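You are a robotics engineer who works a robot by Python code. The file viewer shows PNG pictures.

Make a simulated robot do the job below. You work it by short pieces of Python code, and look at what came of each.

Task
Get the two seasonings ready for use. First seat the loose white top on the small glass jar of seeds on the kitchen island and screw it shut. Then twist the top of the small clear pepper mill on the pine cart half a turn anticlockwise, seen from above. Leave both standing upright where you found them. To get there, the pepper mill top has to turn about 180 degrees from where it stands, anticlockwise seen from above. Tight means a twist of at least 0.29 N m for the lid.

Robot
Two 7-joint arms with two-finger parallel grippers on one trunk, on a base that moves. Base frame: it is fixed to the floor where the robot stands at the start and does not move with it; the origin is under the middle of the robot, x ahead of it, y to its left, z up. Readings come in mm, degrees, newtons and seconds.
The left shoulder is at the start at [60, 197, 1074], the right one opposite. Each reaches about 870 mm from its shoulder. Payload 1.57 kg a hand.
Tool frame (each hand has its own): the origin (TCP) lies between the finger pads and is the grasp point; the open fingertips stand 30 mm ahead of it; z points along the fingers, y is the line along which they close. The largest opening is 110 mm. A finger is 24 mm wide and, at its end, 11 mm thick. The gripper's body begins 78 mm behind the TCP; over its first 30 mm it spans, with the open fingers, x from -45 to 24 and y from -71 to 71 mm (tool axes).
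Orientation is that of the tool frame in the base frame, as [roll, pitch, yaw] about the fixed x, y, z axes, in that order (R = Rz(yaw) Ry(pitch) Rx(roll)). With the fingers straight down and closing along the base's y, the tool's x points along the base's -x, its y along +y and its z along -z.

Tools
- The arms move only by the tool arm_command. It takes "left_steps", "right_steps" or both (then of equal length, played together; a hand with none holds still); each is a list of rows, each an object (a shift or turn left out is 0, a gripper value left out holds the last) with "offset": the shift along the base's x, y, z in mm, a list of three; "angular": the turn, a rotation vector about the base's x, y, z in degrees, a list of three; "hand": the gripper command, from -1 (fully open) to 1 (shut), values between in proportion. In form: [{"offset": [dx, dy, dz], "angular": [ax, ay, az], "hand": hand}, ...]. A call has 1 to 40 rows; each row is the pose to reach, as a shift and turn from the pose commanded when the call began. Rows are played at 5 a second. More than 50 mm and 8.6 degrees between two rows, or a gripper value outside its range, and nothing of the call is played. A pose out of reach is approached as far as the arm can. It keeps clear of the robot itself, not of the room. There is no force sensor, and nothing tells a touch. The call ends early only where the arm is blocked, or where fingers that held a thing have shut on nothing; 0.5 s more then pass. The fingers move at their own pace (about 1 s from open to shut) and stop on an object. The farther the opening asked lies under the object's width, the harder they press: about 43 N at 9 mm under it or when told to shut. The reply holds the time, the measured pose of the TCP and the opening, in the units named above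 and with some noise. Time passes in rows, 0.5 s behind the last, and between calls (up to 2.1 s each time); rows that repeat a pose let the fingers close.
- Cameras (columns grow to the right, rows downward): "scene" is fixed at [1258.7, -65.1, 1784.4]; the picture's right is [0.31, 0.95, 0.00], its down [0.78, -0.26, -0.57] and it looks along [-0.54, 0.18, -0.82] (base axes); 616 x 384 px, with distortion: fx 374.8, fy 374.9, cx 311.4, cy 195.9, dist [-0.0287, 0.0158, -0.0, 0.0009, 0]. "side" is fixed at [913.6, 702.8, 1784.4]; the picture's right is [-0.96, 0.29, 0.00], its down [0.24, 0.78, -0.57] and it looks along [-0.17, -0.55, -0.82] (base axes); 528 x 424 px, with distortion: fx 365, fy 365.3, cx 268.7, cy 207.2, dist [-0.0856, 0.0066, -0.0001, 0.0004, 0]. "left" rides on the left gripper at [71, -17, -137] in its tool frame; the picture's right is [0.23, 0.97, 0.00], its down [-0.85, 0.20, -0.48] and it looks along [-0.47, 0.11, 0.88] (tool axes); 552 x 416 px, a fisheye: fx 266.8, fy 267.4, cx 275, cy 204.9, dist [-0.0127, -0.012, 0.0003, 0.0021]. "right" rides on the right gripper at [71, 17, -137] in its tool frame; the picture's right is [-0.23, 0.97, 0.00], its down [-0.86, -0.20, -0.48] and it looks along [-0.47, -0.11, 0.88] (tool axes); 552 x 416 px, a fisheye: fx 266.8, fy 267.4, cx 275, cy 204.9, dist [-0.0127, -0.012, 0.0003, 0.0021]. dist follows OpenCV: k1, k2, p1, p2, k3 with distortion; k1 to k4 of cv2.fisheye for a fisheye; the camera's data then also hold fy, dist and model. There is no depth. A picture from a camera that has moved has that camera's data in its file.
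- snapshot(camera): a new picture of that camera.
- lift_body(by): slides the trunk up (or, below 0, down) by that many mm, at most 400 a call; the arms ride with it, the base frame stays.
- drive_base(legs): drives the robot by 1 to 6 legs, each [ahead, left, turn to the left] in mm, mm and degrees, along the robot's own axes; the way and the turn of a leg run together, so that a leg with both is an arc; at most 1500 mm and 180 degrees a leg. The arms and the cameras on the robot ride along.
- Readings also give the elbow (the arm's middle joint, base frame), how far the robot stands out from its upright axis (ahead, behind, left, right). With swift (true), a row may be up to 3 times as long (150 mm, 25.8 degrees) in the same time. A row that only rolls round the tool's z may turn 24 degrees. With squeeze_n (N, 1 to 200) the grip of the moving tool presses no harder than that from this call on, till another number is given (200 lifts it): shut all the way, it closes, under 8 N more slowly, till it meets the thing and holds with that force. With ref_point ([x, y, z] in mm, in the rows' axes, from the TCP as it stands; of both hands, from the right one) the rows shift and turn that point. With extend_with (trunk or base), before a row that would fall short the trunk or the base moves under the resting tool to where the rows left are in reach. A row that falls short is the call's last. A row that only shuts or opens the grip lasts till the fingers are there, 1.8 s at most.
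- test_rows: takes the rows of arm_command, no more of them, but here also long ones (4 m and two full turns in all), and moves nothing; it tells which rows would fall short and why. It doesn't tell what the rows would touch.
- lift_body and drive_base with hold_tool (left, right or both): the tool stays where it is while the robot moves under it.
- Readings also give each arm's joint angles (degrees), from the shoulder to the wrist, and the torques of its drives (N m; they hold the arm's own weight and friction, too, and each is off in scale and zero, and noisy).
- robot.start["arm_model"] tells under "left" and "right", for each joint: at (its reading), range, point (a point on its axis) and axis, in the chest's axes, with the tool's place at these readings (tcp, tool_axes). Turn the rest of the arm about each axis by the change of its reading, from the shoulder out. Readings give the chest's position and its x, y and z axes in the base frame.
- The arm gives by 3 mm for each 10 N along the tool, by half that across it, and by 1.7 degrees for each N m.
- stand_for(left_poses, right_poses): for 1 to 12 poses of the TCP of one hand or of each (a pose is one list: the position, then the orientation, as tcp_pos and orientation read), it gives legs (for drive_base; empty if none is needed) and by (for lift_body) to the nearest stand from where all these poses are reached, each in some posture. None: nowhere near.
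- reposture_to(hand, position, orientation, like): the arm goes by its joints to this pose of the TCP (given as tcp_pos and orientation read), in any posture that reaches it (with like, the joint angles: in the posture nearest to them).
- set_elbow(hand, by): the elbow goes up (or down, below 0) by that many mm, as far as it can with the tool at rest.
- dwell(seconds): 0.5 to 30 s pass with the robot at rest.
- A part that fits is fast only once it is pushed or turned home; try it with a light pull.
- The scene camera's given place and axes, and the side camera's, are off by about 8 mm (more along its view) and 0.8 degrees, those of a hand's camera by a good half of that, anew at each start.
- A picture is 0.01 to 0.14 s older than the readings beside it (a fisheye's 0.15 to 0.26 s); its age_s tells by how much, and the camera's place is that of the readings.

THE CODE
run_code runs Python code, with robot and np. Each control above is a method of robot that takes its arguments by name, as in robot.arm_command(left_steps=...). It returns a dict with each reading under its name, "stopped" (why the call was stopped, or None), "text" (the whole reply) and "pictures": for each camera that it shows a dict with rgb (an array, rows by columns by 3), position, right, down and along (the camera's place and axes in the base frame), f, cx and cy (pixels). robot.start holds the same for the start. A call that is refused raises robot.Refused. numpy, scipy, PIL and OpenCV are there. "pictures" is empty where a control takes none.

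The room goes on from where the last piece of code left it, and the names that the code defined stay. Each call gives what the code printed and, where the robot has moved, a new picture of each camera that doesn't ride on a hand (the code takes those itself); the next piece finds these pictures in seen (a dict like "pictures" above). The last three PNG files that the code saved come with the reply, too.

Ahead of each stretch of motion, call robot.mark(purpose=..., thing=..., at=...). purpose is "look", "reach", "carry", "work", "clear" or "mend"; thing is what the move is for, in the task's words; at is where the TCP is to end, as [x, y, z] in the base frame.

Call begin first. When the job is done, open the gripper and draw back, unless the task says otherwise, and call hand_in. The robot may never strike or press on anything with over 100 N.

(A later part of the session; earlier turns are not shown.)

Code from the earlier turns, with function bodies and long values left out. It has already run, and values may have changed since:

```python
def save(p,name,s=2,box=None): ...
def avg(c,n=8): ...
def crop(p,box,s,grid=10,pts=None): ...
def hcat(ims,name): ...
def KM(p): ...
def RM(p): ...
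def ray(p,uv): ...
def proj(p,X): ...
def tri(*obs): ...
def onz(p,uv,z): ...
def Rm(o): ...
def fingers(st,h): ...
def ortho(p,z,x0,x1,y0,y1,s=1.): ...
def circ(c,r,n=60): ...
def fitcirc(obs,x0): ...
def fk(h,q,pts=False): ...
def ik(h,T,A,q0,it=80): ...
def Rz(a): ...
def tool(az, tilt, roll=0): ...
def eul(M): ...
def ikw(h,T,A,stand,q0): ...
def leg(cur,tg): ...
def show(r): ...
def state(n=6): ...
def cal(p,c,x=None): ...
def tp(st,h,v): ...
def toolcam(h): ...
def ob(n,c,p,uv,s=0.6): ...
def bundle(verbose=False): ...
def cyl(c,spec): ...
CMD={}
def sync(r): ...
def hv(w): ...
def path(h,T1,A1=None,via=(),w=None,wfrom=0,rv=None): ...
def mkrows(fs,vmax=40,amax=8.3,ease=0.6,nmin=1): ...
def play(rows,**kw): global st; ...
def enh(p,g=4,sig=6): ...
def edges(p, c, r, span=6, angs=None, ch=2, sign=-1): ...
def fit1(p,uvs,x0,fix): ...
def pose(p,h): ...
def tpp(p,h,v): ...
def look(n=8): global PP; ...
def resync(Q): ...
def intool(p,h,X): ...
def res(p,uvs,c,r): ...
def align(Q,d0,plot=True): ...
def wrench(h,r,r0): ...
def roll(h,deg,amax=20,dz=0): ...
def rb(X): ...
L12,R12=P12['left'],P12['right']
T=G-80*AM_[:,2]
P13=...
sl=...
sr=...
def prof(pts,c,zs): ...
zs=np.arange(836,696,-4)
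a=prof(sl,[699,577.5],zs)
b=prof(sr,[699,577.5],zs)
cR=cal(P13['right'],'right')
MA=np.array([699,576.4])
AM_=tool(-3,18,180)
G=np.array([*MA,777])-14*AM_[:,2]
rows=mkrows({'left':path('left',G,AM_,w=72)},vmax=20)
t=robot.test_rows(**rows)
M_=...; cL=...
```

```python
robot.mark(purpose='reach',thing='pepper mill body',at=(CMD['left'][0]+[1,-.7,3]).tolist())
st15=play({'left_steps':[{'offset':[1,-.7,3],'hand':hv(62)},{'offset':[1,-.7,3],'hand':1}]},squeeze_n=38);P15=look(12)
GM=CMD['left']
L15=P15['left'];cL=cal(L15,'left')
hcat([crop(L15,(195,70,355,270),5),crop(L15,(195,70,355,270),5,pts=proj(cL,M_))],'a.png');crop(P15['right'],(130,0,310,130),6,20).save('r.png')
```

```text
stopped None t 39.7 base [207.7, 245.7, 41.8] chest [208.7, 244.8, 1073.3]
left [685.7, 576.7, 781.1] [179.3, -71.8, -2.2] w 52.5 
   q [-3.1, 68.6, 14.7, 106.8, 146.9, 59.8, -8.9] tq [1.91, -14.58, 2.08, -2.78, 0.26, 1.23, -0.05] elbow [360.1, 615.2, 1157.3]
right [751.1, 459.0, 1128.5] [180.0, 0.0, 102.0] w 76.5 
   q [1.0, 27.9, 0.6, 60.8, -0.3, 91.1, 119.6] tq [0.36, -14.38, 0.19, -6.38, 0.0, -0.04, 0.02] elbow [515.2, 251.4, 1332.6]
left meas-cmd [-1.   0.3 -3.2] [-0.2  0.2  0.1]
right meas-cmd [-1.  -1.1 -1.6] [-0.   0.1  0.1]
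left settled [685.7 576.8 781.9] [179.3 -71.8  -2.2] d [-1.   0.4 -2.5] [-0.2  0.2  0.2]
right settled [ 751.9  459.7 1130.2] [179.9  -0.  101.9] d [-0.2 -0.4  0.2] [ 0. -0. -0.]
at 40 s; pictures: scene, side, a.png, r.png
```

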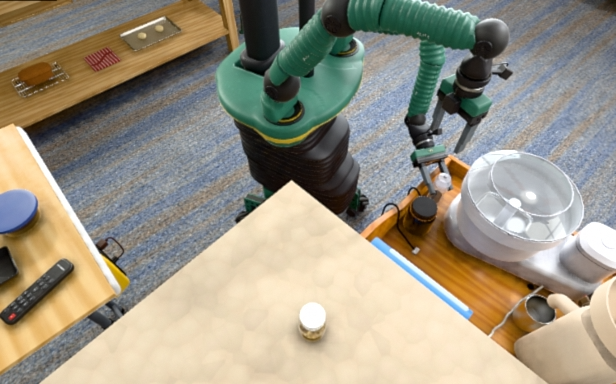

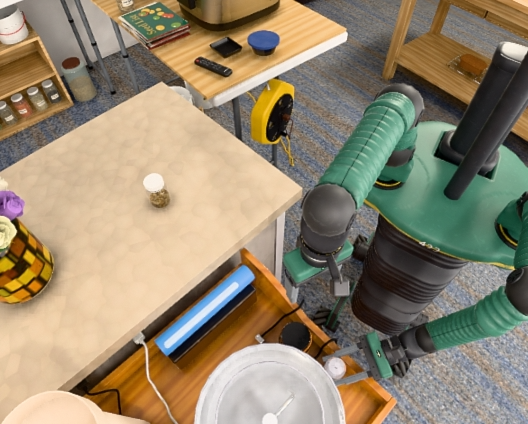

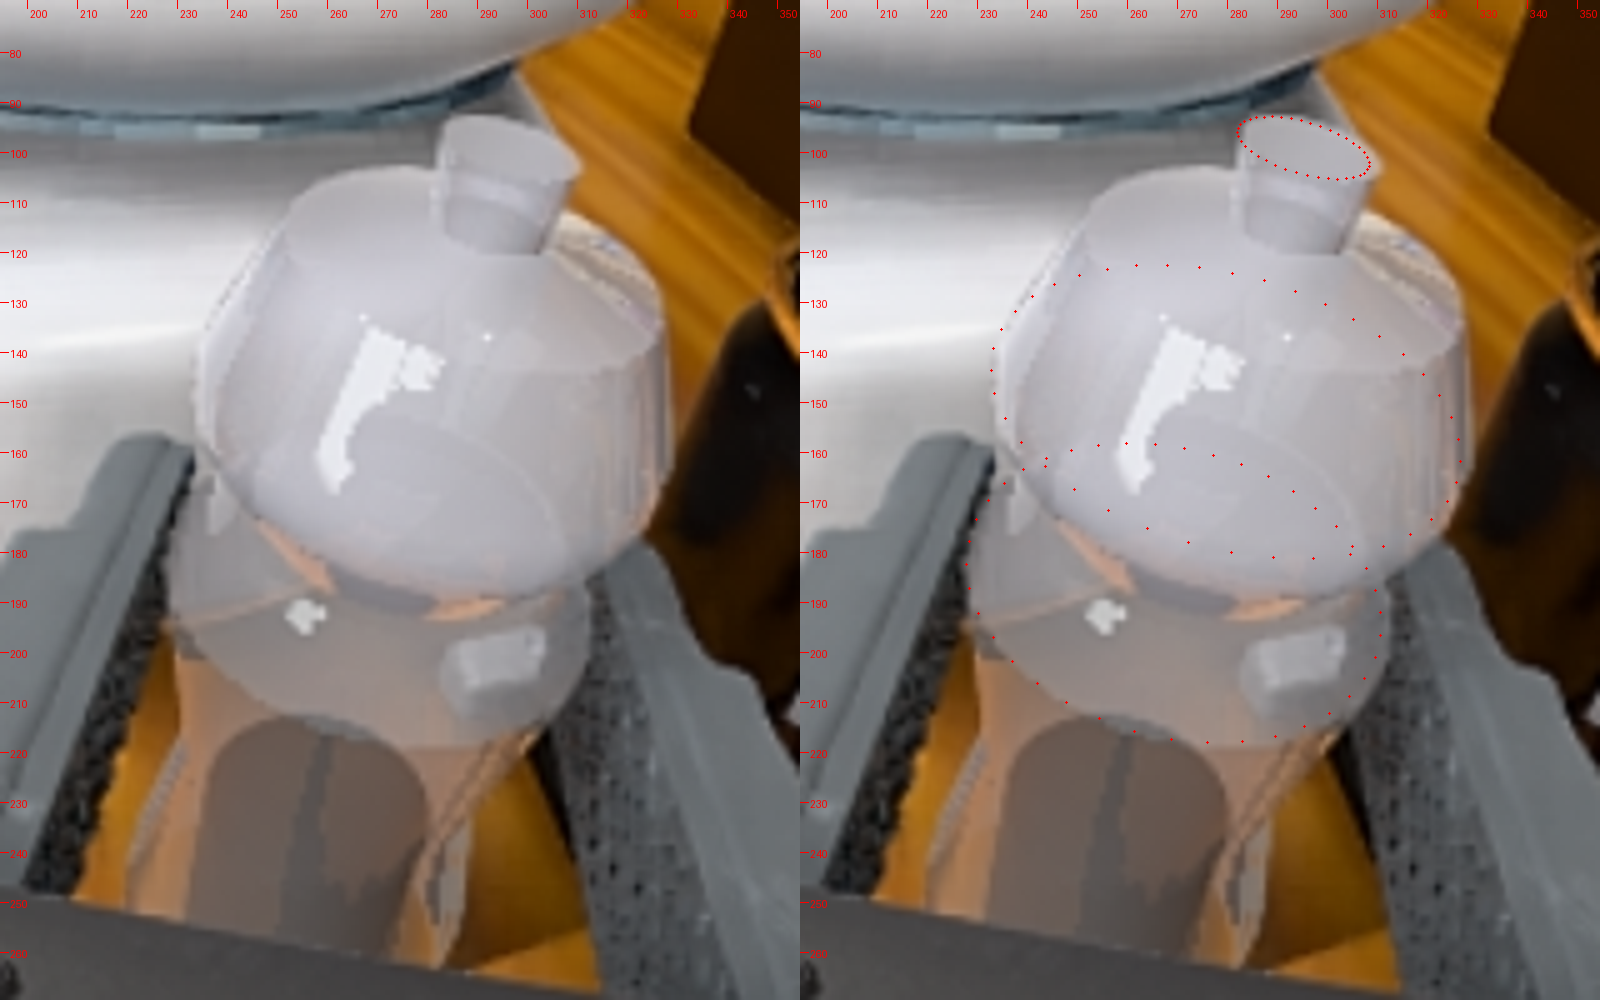

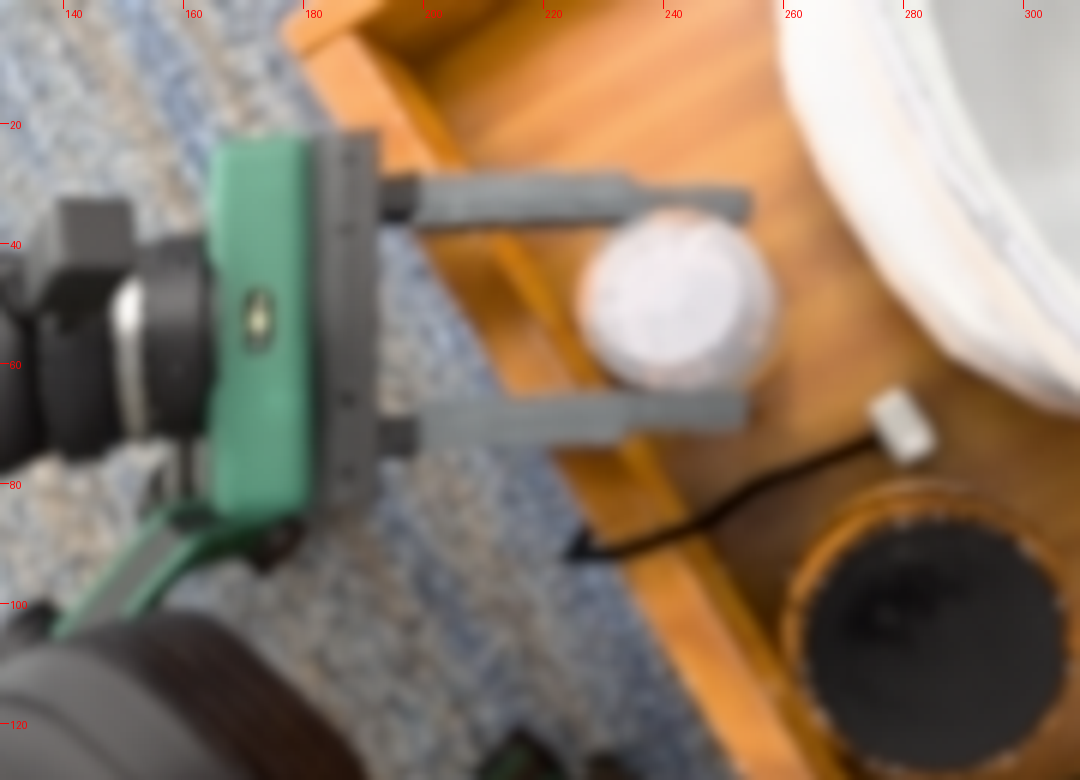

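```python
SH=np.array([-45,-25,95.]);TLm=GM[0]+SH;TRm=np.array([*MA,832+52])+SH
rows=mkrows({'left':path('left',TLm,via=[GM[0]+[0,0,75],GM[0]+[0,0,95]]),'right':path('right',TRm,tool(-3,90),via=[TRm+[0,0,130]],w=72)},vmax=36)
o=rows['right_steps'][-1]
t=robot.test_rows(left_steps=rows['left_steps']+[rows['left_steps'][-1]]*3,right_steps=rows['right_steps']+[{'offset':(np.array(o['offset'])-[0,0,52]).tolist(),'angular':[0,0,o['angular'][2]+a]} for a in(0,90,182)]);print(t['text'],len(rows['left_steps']))
if 'every row' in t['text']:
    robot.mark(purpose='carry',thing='pepper mill',at=TLm.tolist())
    st16=play(rows);P16=look(12)
    L16,R16=P16['left'],P16['right'];cL=cal(L16,'left');cR=cal(R16,'right')
    Mt=np.array([intool(L15,'left',p) for p in M_]);M2=np.array([tpp(L16,'left',p) for p in Mt])
    Fs=np.array([tpp(R16,'right',[x,y,30]) for y in(-47,-36,36,47) for x in(-11.5,11.5)])
    crop(L16,(170,10,440,270),4,20,pts=proj(cL,np.vstack([M2,Fs]))).save('a.png');crop(R16,(190,100,370,250),6,20,pts=proj(cR,M2)).save('r.png')
```

```text
every row is in reach 15
stopped None t 43.6 base [207.7, 245.7, 41.8] chest [208.7, 245.5, 1073.3]
left [639.5, 553.7, 874.9] [179.0, -71.9, -1.7] w 52.5 
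   q [-0.5, 49.4, 17.5, 127.3, 150.7, 61.3, -9.5] tq [1.45, -13.77, 2.65, -2.86, -0.09, 1.75, 0.05] elbow [319.7, 591.3, 1251.1]
right [652.3, 554.3, 977.9] [-179.9, -0.1, 177.0] w 72.5 
   q [-5.1, 33.2, 14.9, 81.7, -8.9, 66.3, 66.3] tq [-0.21, -14.88, 1.15, -6.33, -0.18, 0.02, -0.09] elbow [511.5, 288.2, 1314.2]
left meas-cmd [-2.2  2.3 -4.4] [-0.3  0.1  0.3]
right meas-cmd [-1.7  2.9 -1.1] [-0.1  0.1  0. ]
left settled [640.2 554.2 876.1] [178.9 -72.   -1.5] d [-1.5  2.8 -3.2] [-0.4  0.   0.4]
right settled [652.7 552.4 977. ] [-179.8   -0.2  176.8] d [-1.3  1.  -2. ] [-0.1  0.3 -0.2]
at 44 s; pictures: scene, side, a.png, r.png
```

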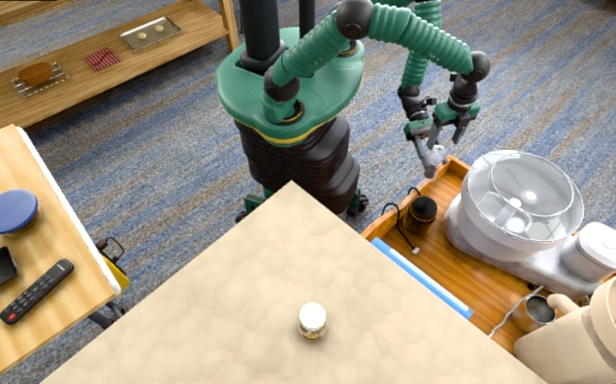

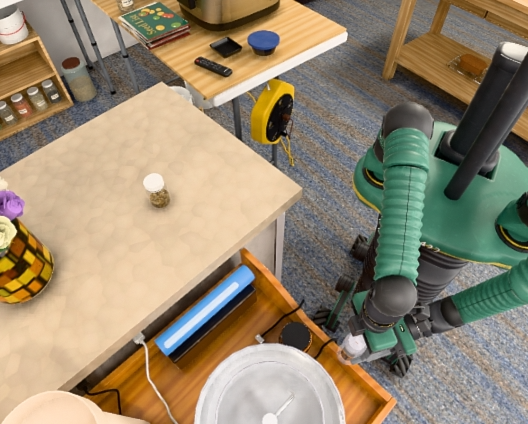

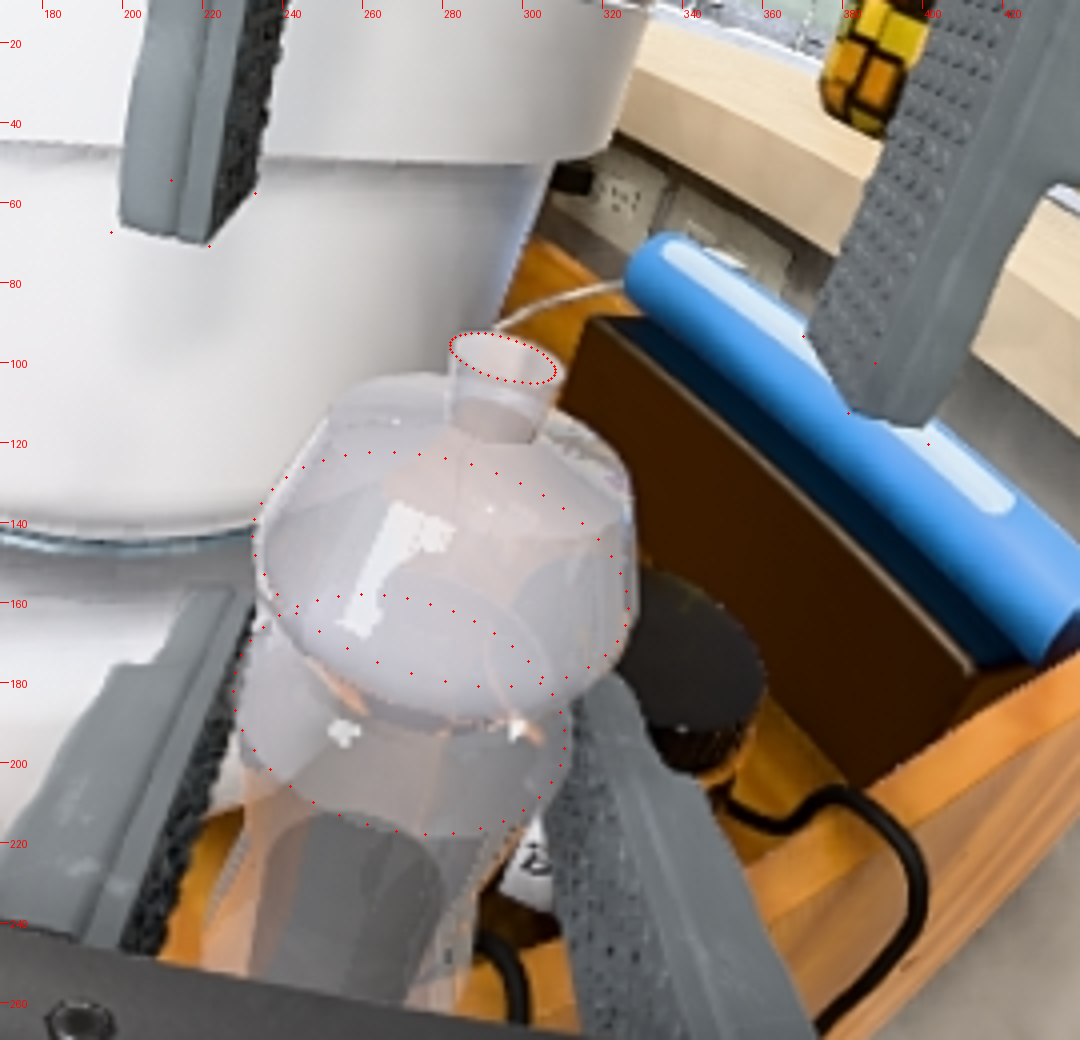

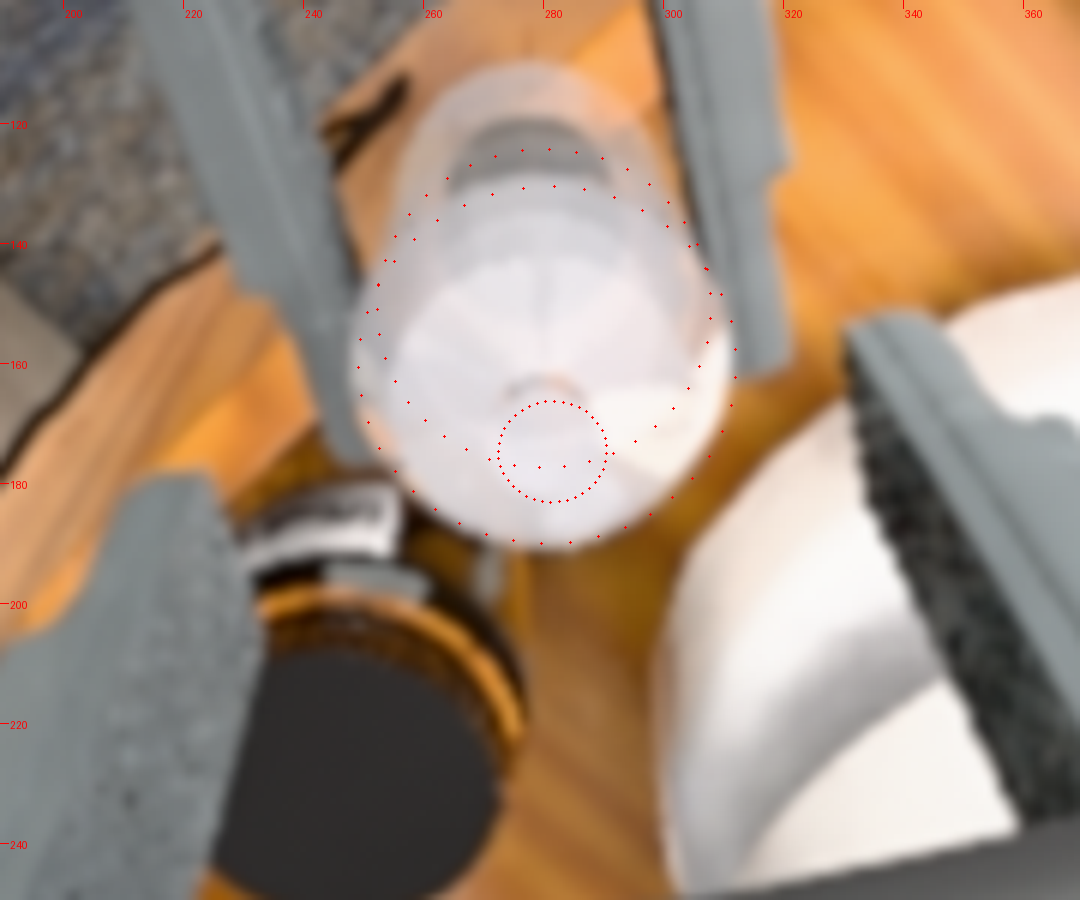

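```python
c=M2[40:80].mean(0);Tr,Ar=pose(R16,'right');d=c+[0.3,-.9,20]-Tr;print(c,Tr,d)
T=CMD['right'][0]+d
robot.mark(purpose='reach',thing='pepper mill top',at=T.tolist())
st17=play(mkrows({'right':path('right',T)},vmax=18));P17=look(12)
def millview(Q,w):
    L16,R16=Q['left'],Q['right'];cL=cal(L16,'left');cR=cal(R16,'right')
    C=np.array([tpp(R16,'right',p) for p in circ([0,0,20],26.3,40)])
    hcat([crop(L16,(180,60,390,270),4.5,20),crop(R16,(210,100,350,240),6,20,pts=proj(cR,C))],'a.png')
millview(P17,72)
```

```text
[653.4 553.9 906.3] [652.7 552.4 977. ] [  1.    0.6 -50.8]
stopped None t 44.8 base [207.7, 245.7, 41.8] chest [208.8, 245.5, 1073.3]
left [639.6, 553.7, 875.0] [179.0, -71.9, -1.7] w 52.5 
   q [-0.5, 49.4, 17.5, 127.3, 150.7, 61.3, -9.5] tq [1.43, -13.55, 2.67, -2.61, -0.11, 1.77, 0.04] elbow [319.7, 591.3, 1251.1]
right [653.9, 554.8, 927.8] [-179.9, -0.2, 177.0] w 72.5 
   q [-5.6, 37.1, 13.9, 84.9, -9.7, 59.3, 66.8] tq [0.17, -16.49, 1.98, -5.65, -0.09, -0.11, -0.09] elbow [521.1, 305.4, 1298.7]
left meas-cmd [-2.1  2.3 -4.3] [-0.3  0.1  0.3]
right meas-cmd [-1.1  2.8 -0.4] [-0.1  0.2  0. ]
left settled [640.3 554.1 876.1] [178.9 -72.   -1.5] d [-1.4  2.7 -3.2] [-0.3  0.   0.4]
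right settled [654.  554.6 928.6] [-179.8   -0.2  176.9] d [-1.   2.6  0.3] [-0.2  0.2 -0.1]
at 45 s; pictures: scene, side, a.png
```

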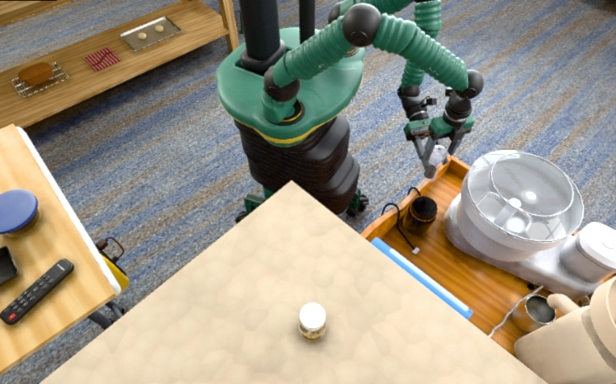

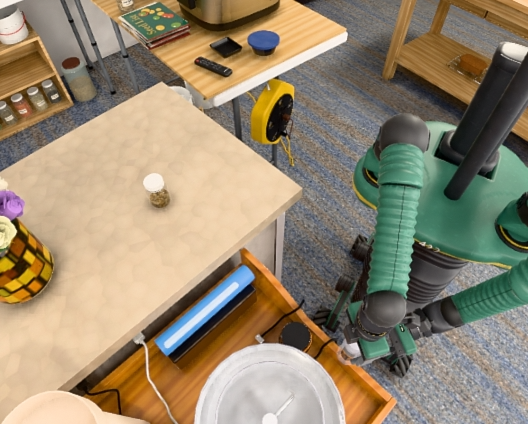

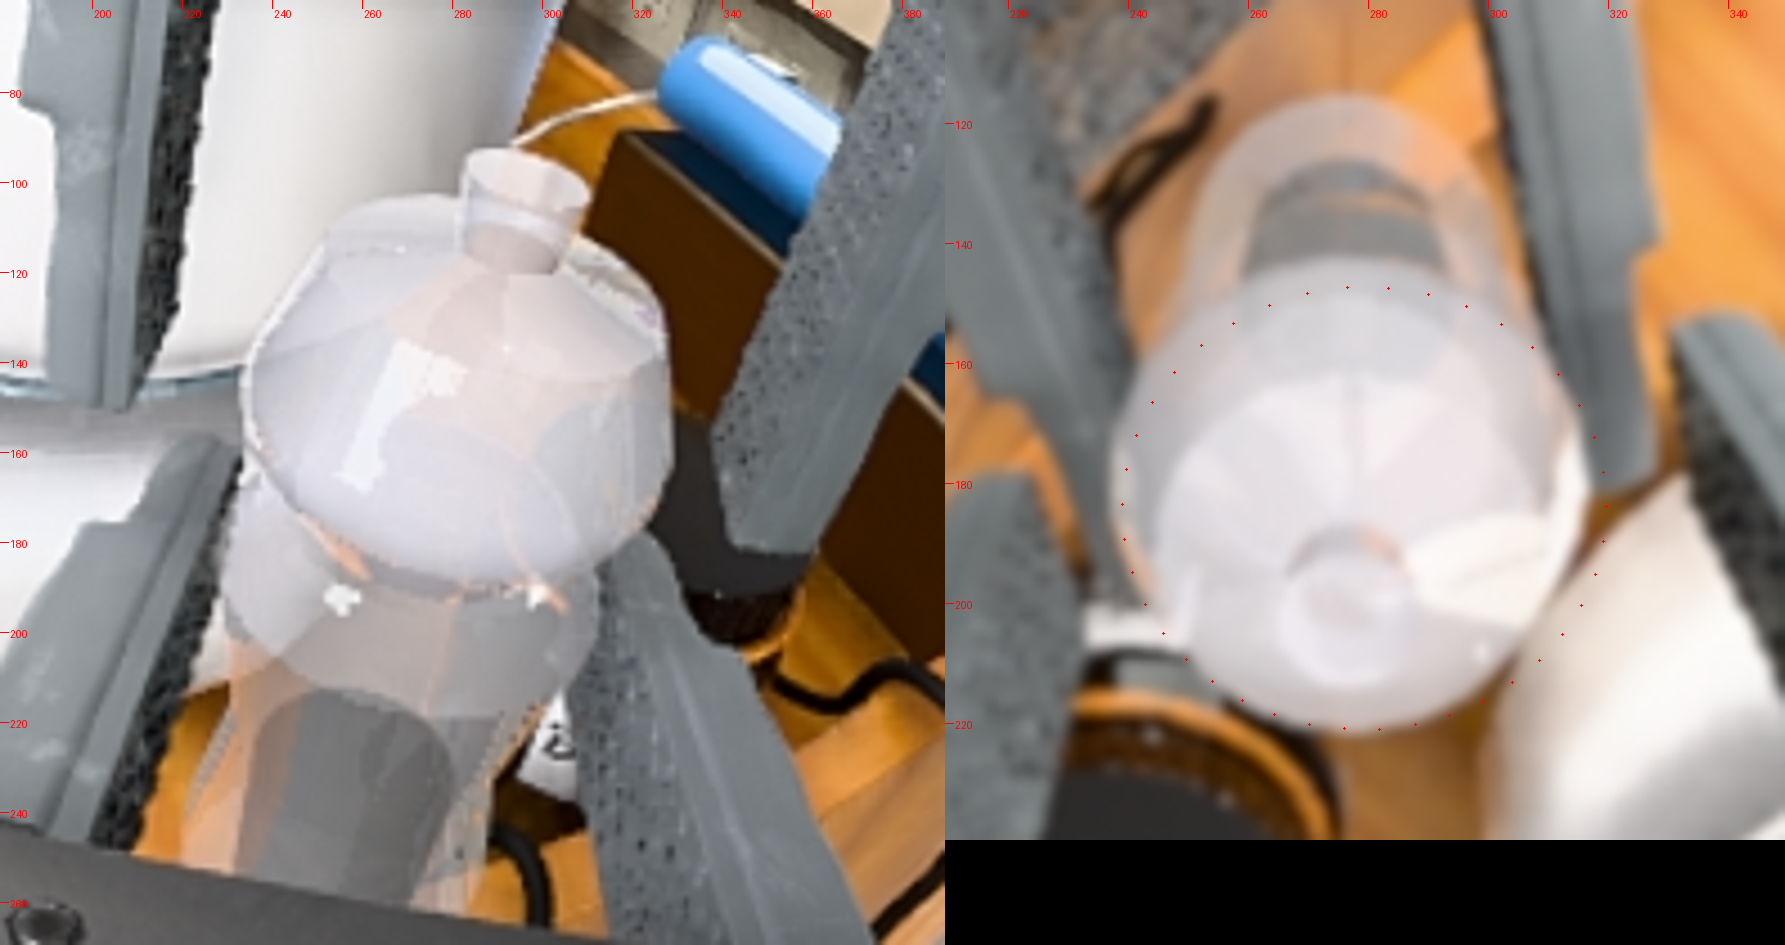

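```python
o=[-.6,-1.5,-1.2]
robot.mark(purpose='reach',thing='pepper mill top',at=(CMD['right'][0]+o).tolist())
st18=play({'right_steps':[{'offset':o,'hand':hv(62)},{'offset':o,'hand':1}]},squeeze_n=35);P18=look(16)
millview(P18,52)
```

```text
stopped None t 45.8 base [207.7, 245.7, 41.8] chest [208.7, 245.5, 1073.3]
left [639.3, 553.8, 875.1] [178.9, -71.9, -1.7] w 52.5 
   q [-0.5, 49.4, 17.5, 127.3, 150.7, 61.3, -9.5] tq [1.4, -13.18, 2.91, -2.95, -0.15, 1.8, 0.01] elbow [319.7, 591.3, 1251.1]
right [654.3, 553.0, 924.9] [-179.8, -0.1, 176.9] w 51.5 
   q [-5.5, 36.7, 13.9, 85.8, -9.6, 58.6, 66.8] tq [-0.62, -15.5, 1.46, -5.54, 0.04, -0.09, -0.05] elbow [520.3, 301.5, 1304.2]
left meas-cmd [-2.4  2.4 -4.2] [-0.3  0.1  0.3]
right meas-cmd [-0.1  2.5 -2.1] [-0.2  0.1 -0.1]
left settled [640.  554.3 876.3] [178.8 -72.   -1.4] d [-1.7  2.9 -3. ] [-0.4  0.   0.4]
right settled [654.4 552.7 925.7] [-180.    -0.1  177. ] d [ 0.   2.2 -1.4] [-0.   0.1 -0. ]
at 46 s; pictures: scene, side, a.png
```

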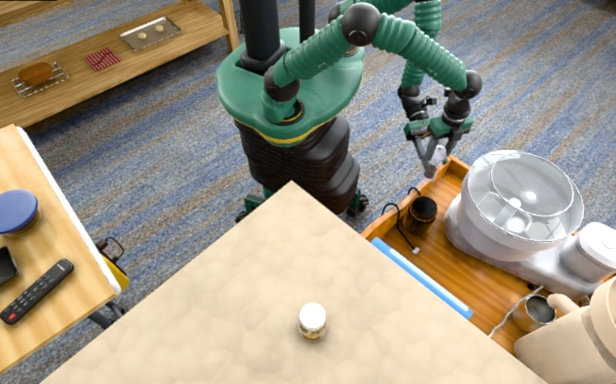

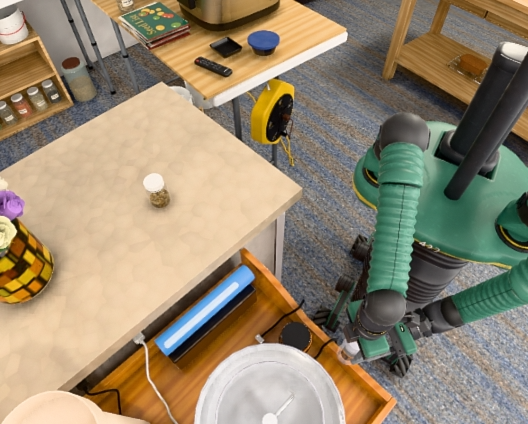

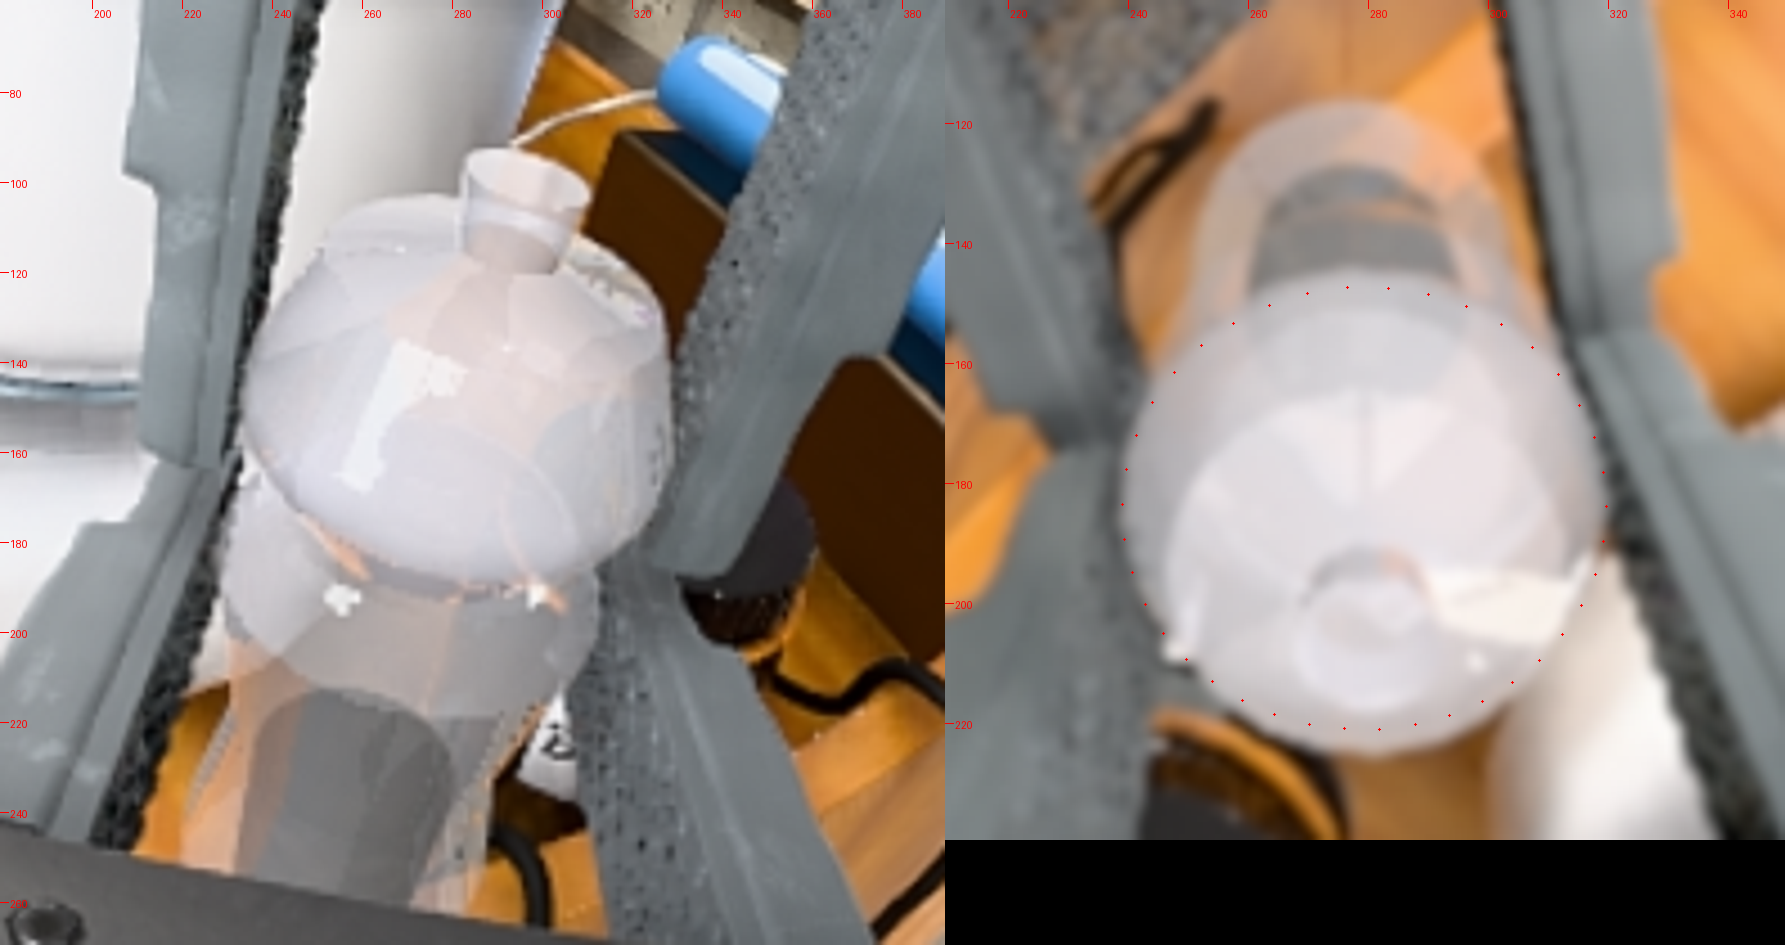

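```python
robot.mark(purpose='work',thing='pepper mill top',at=CMD['right'][0].tolist())
st19=play(roll('right',181,amax=17));P19=look(16)
millview(P19,52)
hcat([crop(enh(P18['left'],4,5),(205,80,345,270),6,20),crop(enh(P19['left'],4,5),(205,80,345,270),6,20)],'b.png')
hcat([crop(enh(P18['right'],5,5),(225,105,335,235),7,20),crop(enh(P19['right'],5,5),(225,105,335,235),7,20)],'c.png')
```

```text
stopped None t 49.3 base [207.7, 245.7, 41.8] chest [209.3, 246.3, 1074.9]
left [642.5, 552.8, 877.0] [179.4, -71.6, -2.1] w 52.5 
   q [-0.7, 49.3, 17.5, 127.1, 150.8, 60.7, -9.5] tq [2.64, -13.32, 1.13, -2.45, 0.41, 1.44, 0.07] elbow [321.7, 591.7, 1250.7]
right [652.3, 552.4, 925.9] [179.9, -0.1, -1.5] w 51.5 
   q [19.0, 48.0, 54.2, 86.1, -41.0, 67.2, -94.0] tq [2.31, -14.95, 3.8, -5.92, -0.78, 0.48, -0.08] elbow [600.3, 261.1, 1265.0]
left meas-cmd [ 0.8  1.4 -2.3] [-0.2  0.4  0.3]
right meas-cmd [-2.1  1.9 -1.1] [-0.1 -0.1  0.5]
left settled [641.9 552.9 875.9] [179.1 -71.7  -1.9] d [ 0.2  1.5 -3.4] [-0.3  0.3  0.3]
right settled [651.9 552.9 927.3] [179.8  -0.   -1.6] d [-2.5  2.4  0.2] [-0.2  0.   0.4]
at 49 s; pictures: scene, side, a.png, b.png, c.png
```

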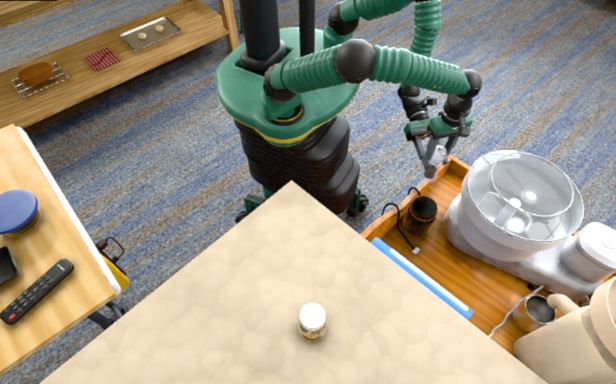

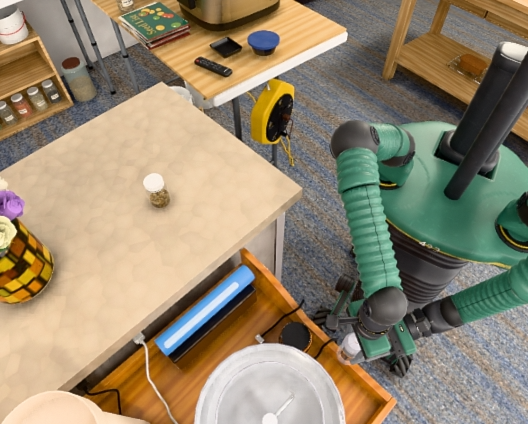

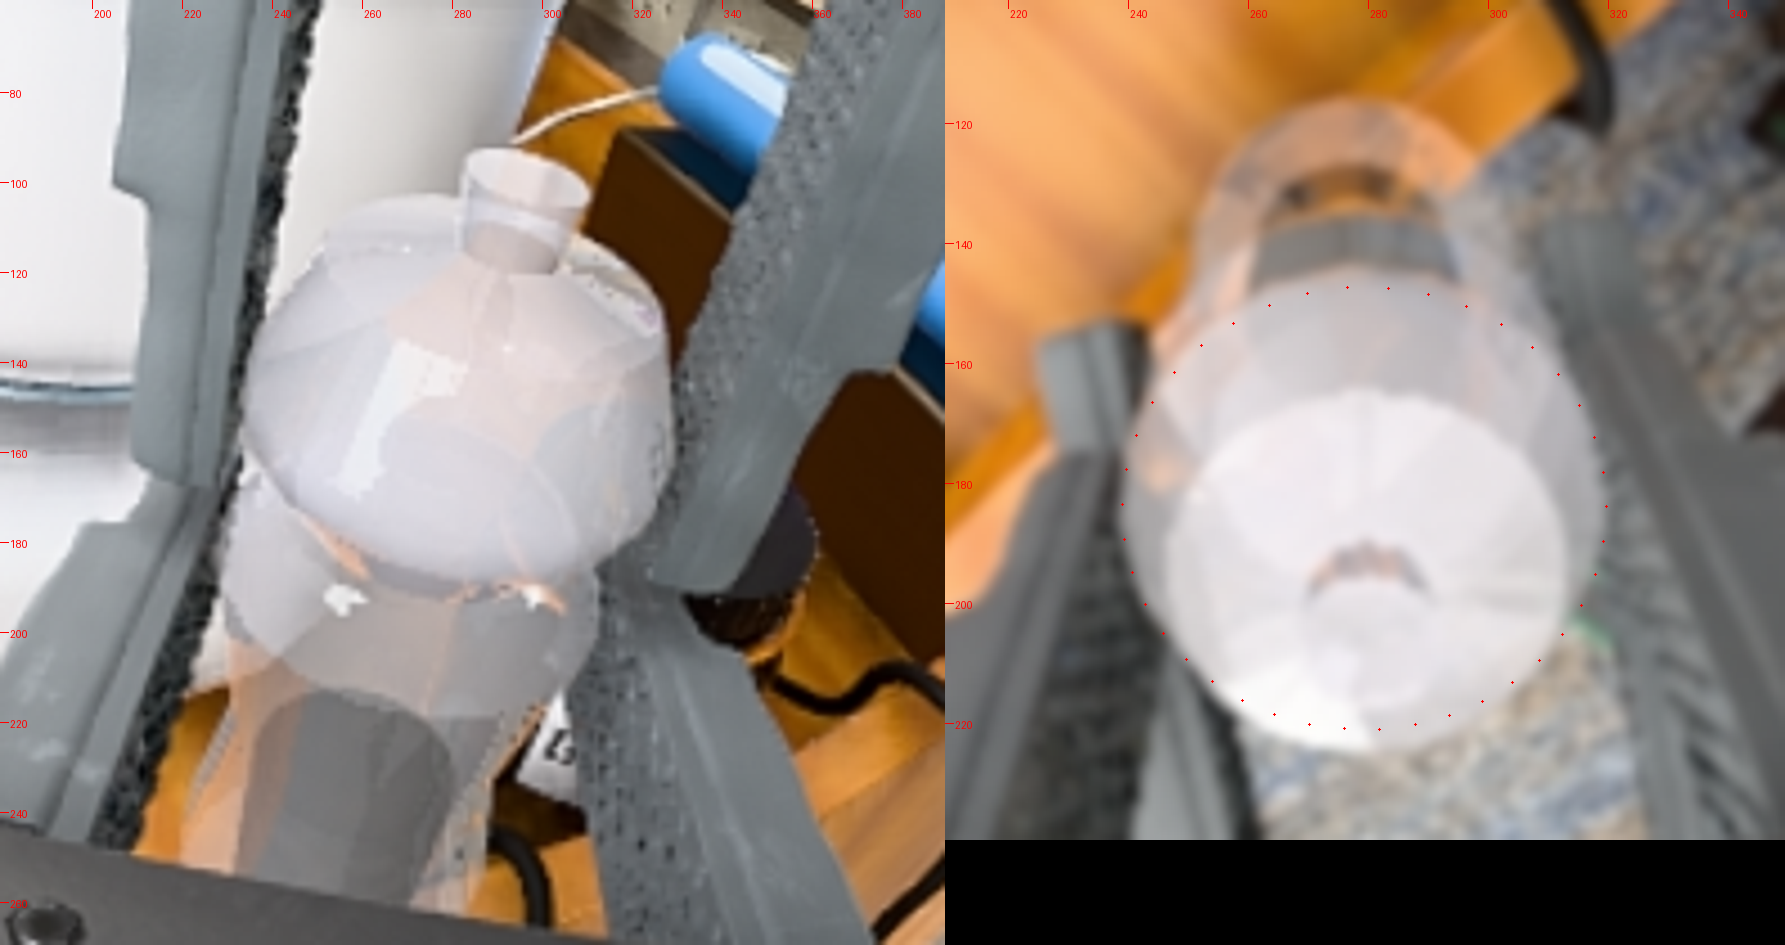

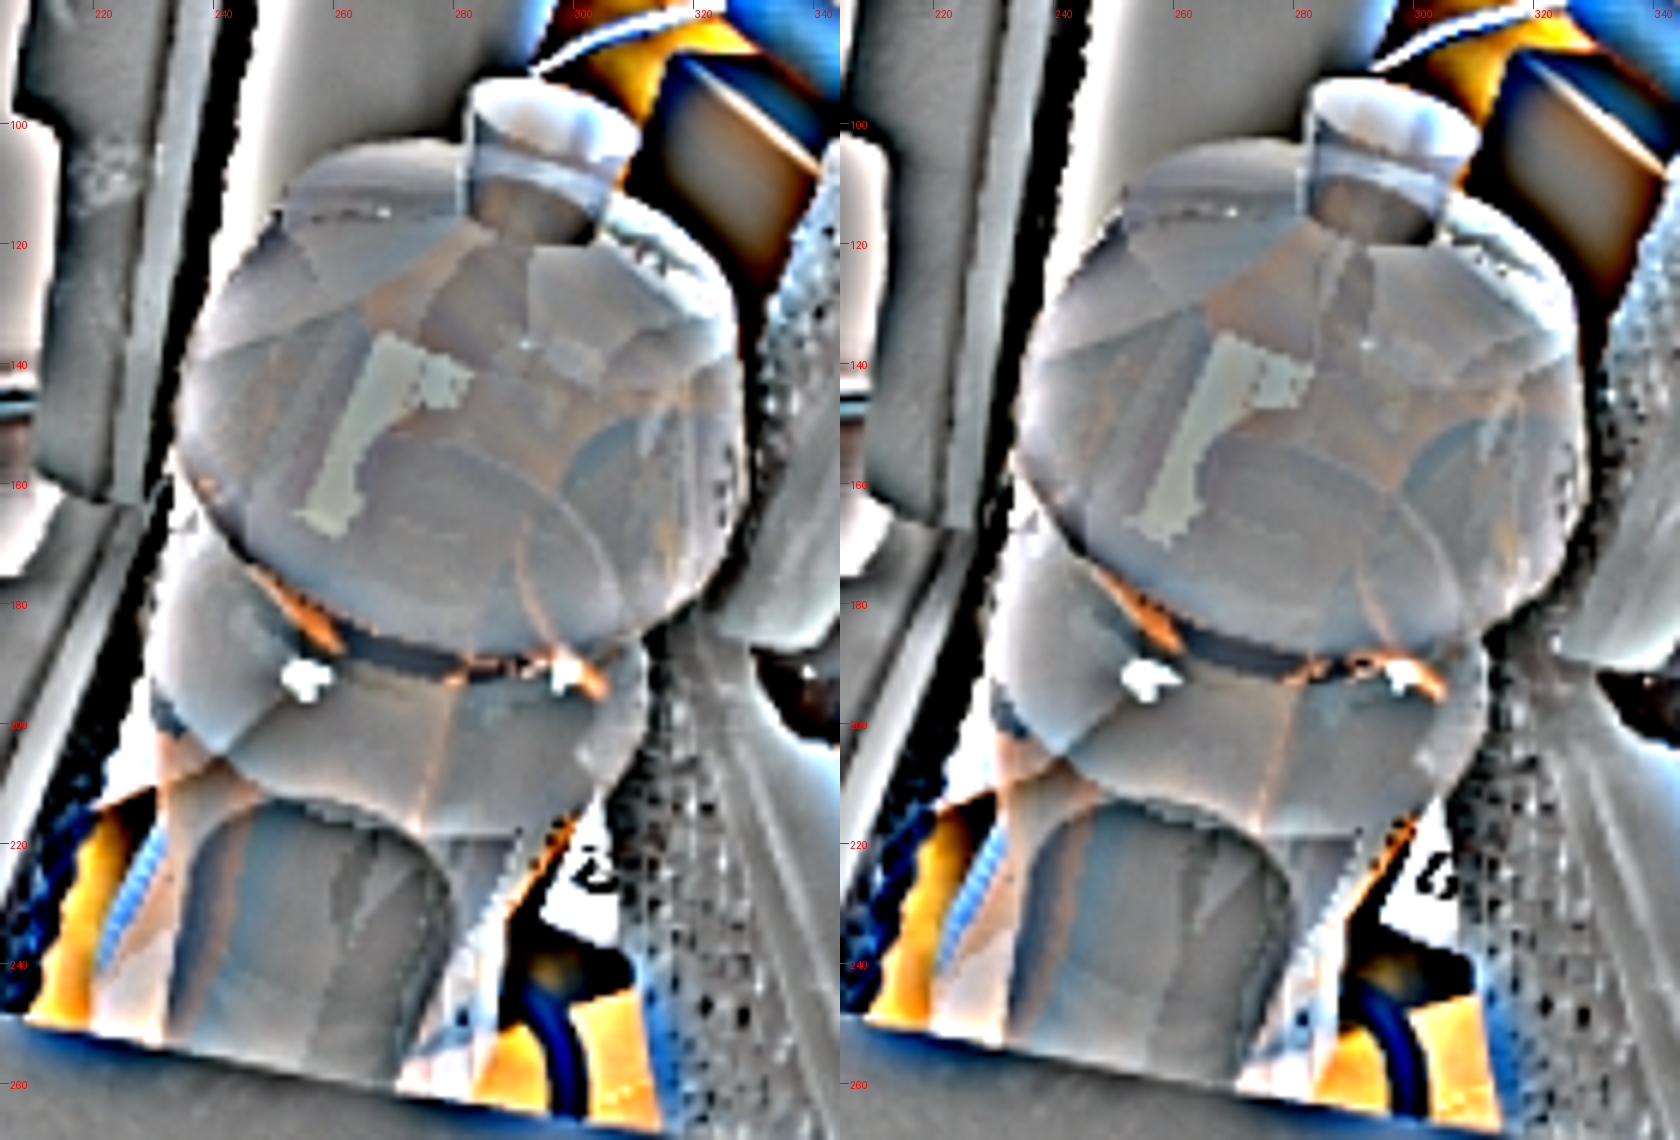

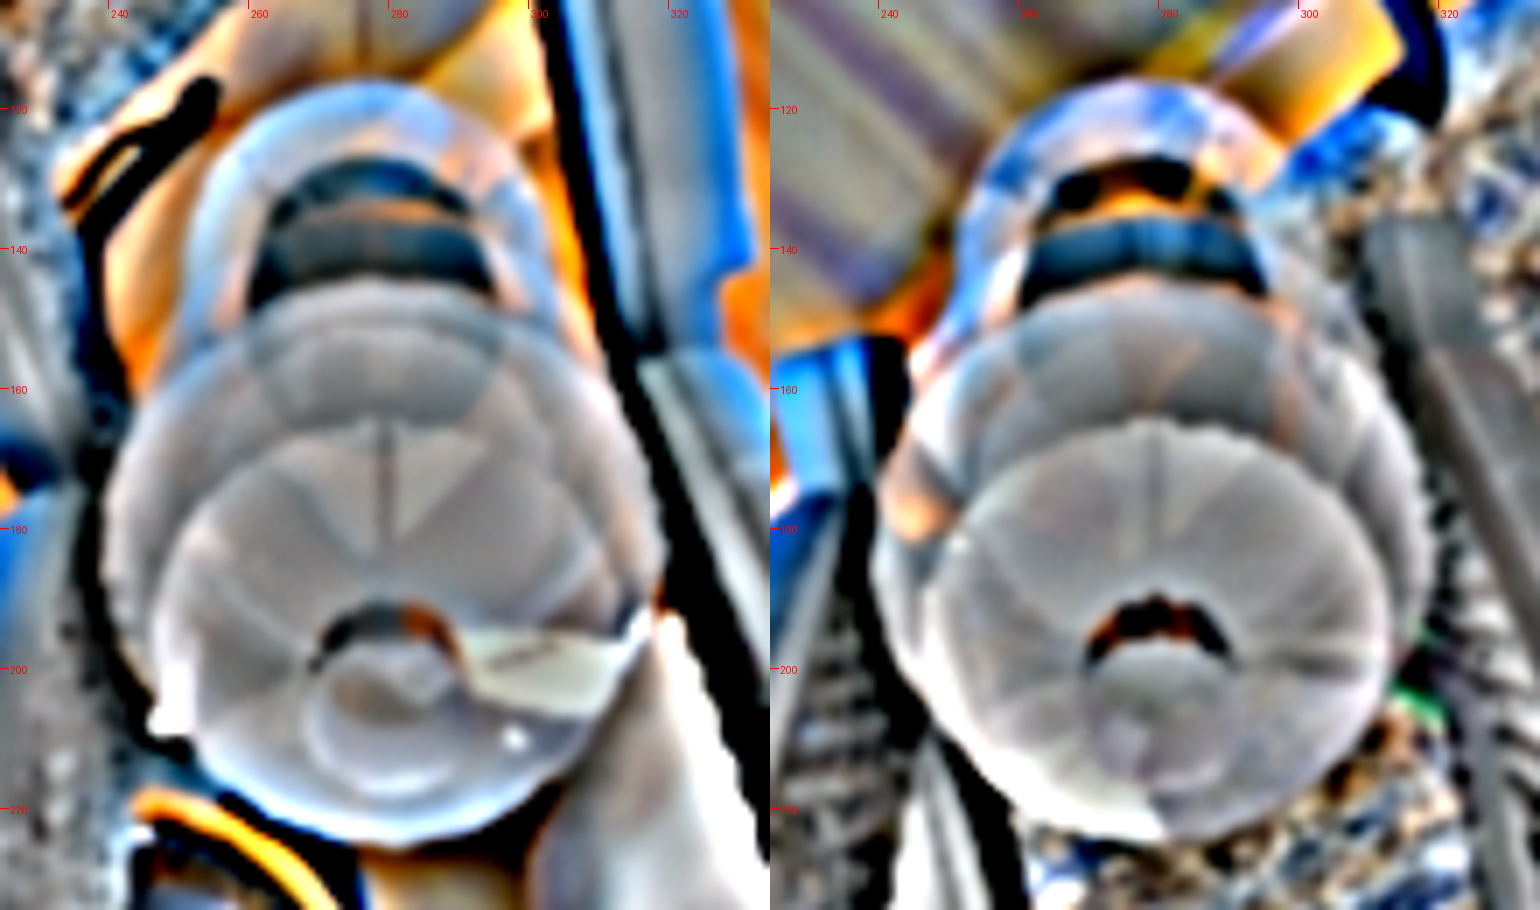

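```python
T0=CMD['right'][0];TRe=np.array([660,440,1090.])
rows=mkrows({'right':path('right',TRe,via=[T0+[0,0,80],T0+[0,0,120]],w=84)},vmax=40)
rows['right_steps']=[{'hand':hv(72)}]+rows['right_steps']
t=robot.test_rows(**rows);print(t['text'])
robot.mark(purpose='clear',thing='pepper mill top',at=TRe.tolist())
st20=play(rows)
L20=avg('left',8)
dd=np.abs(L20['rgb'][95:215,240:320]-L16['rgb'][95:215,240:320]).mean();print('change',dd)
if not st20['stopped'] and dd<15:
    robot.mark(purpose='carry',thing='pepper mill',at=GM[0].tolist())
    st21=play(mkrows({'left':path('left',GM[0]+[0,0,-.5],GM[1],via=[GM[0]+[0,0,95],GM[0]+[0,0,65]])},vmax=22,ease=.8))
P21=look(12)
hcat([crop(L15,(195,70,355,270),4),crop(L20,(195,70,355,270),4),crop(P21['left'],(195,70,355,270),4)],'a.png')
```

```text
every row is in reach
stopped None t 52.0 base [207.6, 245.7, 41.8] chest [209.2, 246.0, 1074.4]
left [641.0, 553.1, 876.4] [179.1, -71.9, -1.9] w 52.5 
   q [-0.5, 49.5, 17.5, 127.1, 150.6, 61.2, -9.4] tq [1.48, -13.91, 2.52, -2.72, -0.1, 1.78, 0.04] elbow [319.5, 592.1, 1253.4]
right [659.3, 442.1, 1088.0] [179.8, 0.1, -1.8] w 84.1 
   q [46.5, 24.4, 69.7, 91.3, -23.2, 80.6, -110.8] tq [-0.62, -9.36, 3.64, -5.85, -0.04, -0.05, -0.09] elbow [524.8, 160.0, 1351.7]
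left meas-cmd [-0.7  1.7 -2.9] [-0.3  0.1  0.2]
right meas-cmd [-0.7  2.1 -2. ] [-0.2  0.1  0.2]
change 7.877860243055555
stopped None t 54.4 base [207.7, 245.7, 41.8] chest [209.3, 246.0, 1074.5]
left [684.5, 576.2, 782.2] [179.3, -71.9, -2.1] w 52.5 
   q [-2.8, 68.8, 15.1, 106.9, 146.9, 60.0, -9.4] tq [1.27, -15.11, 2.92, -2.94, 0.06, 1.59, 0.01] elbow [358.2, 615.3, 1156.2]
right [659.0, 441.6, 1088.0] [179.8, 0.1, -1.8] w 84.1 
   q [46.6, 24.3, 69.8, 91.5, -23.1, 80.6, -110.8] tq [-0.43, -7.92, 2.76, -5.71, -0.07, 0.0, -0.07] elbow [526.6, 159.6, 1350.6]
left meas-cmd [-2.2 -0.2 -1.6] [-0.2  0.1  0.2]
right meas-cmd [-1.   1.6 -2. ] [-0.2  0.1  0.2]
left settled [685.1 575.7 781.2] [179.4 -72.1  -2.1] d [-1.6 -0.7 -2.6] [-0.2 -0.1  0.3]
right settled [ 660.5  440.5 1088.5] [179.9   0.1  -1.8] d [ 0.5  0.5 -1.5] [-0.1  0.1  0.2]
at 54 s; pictures: scene, side, a.png
```

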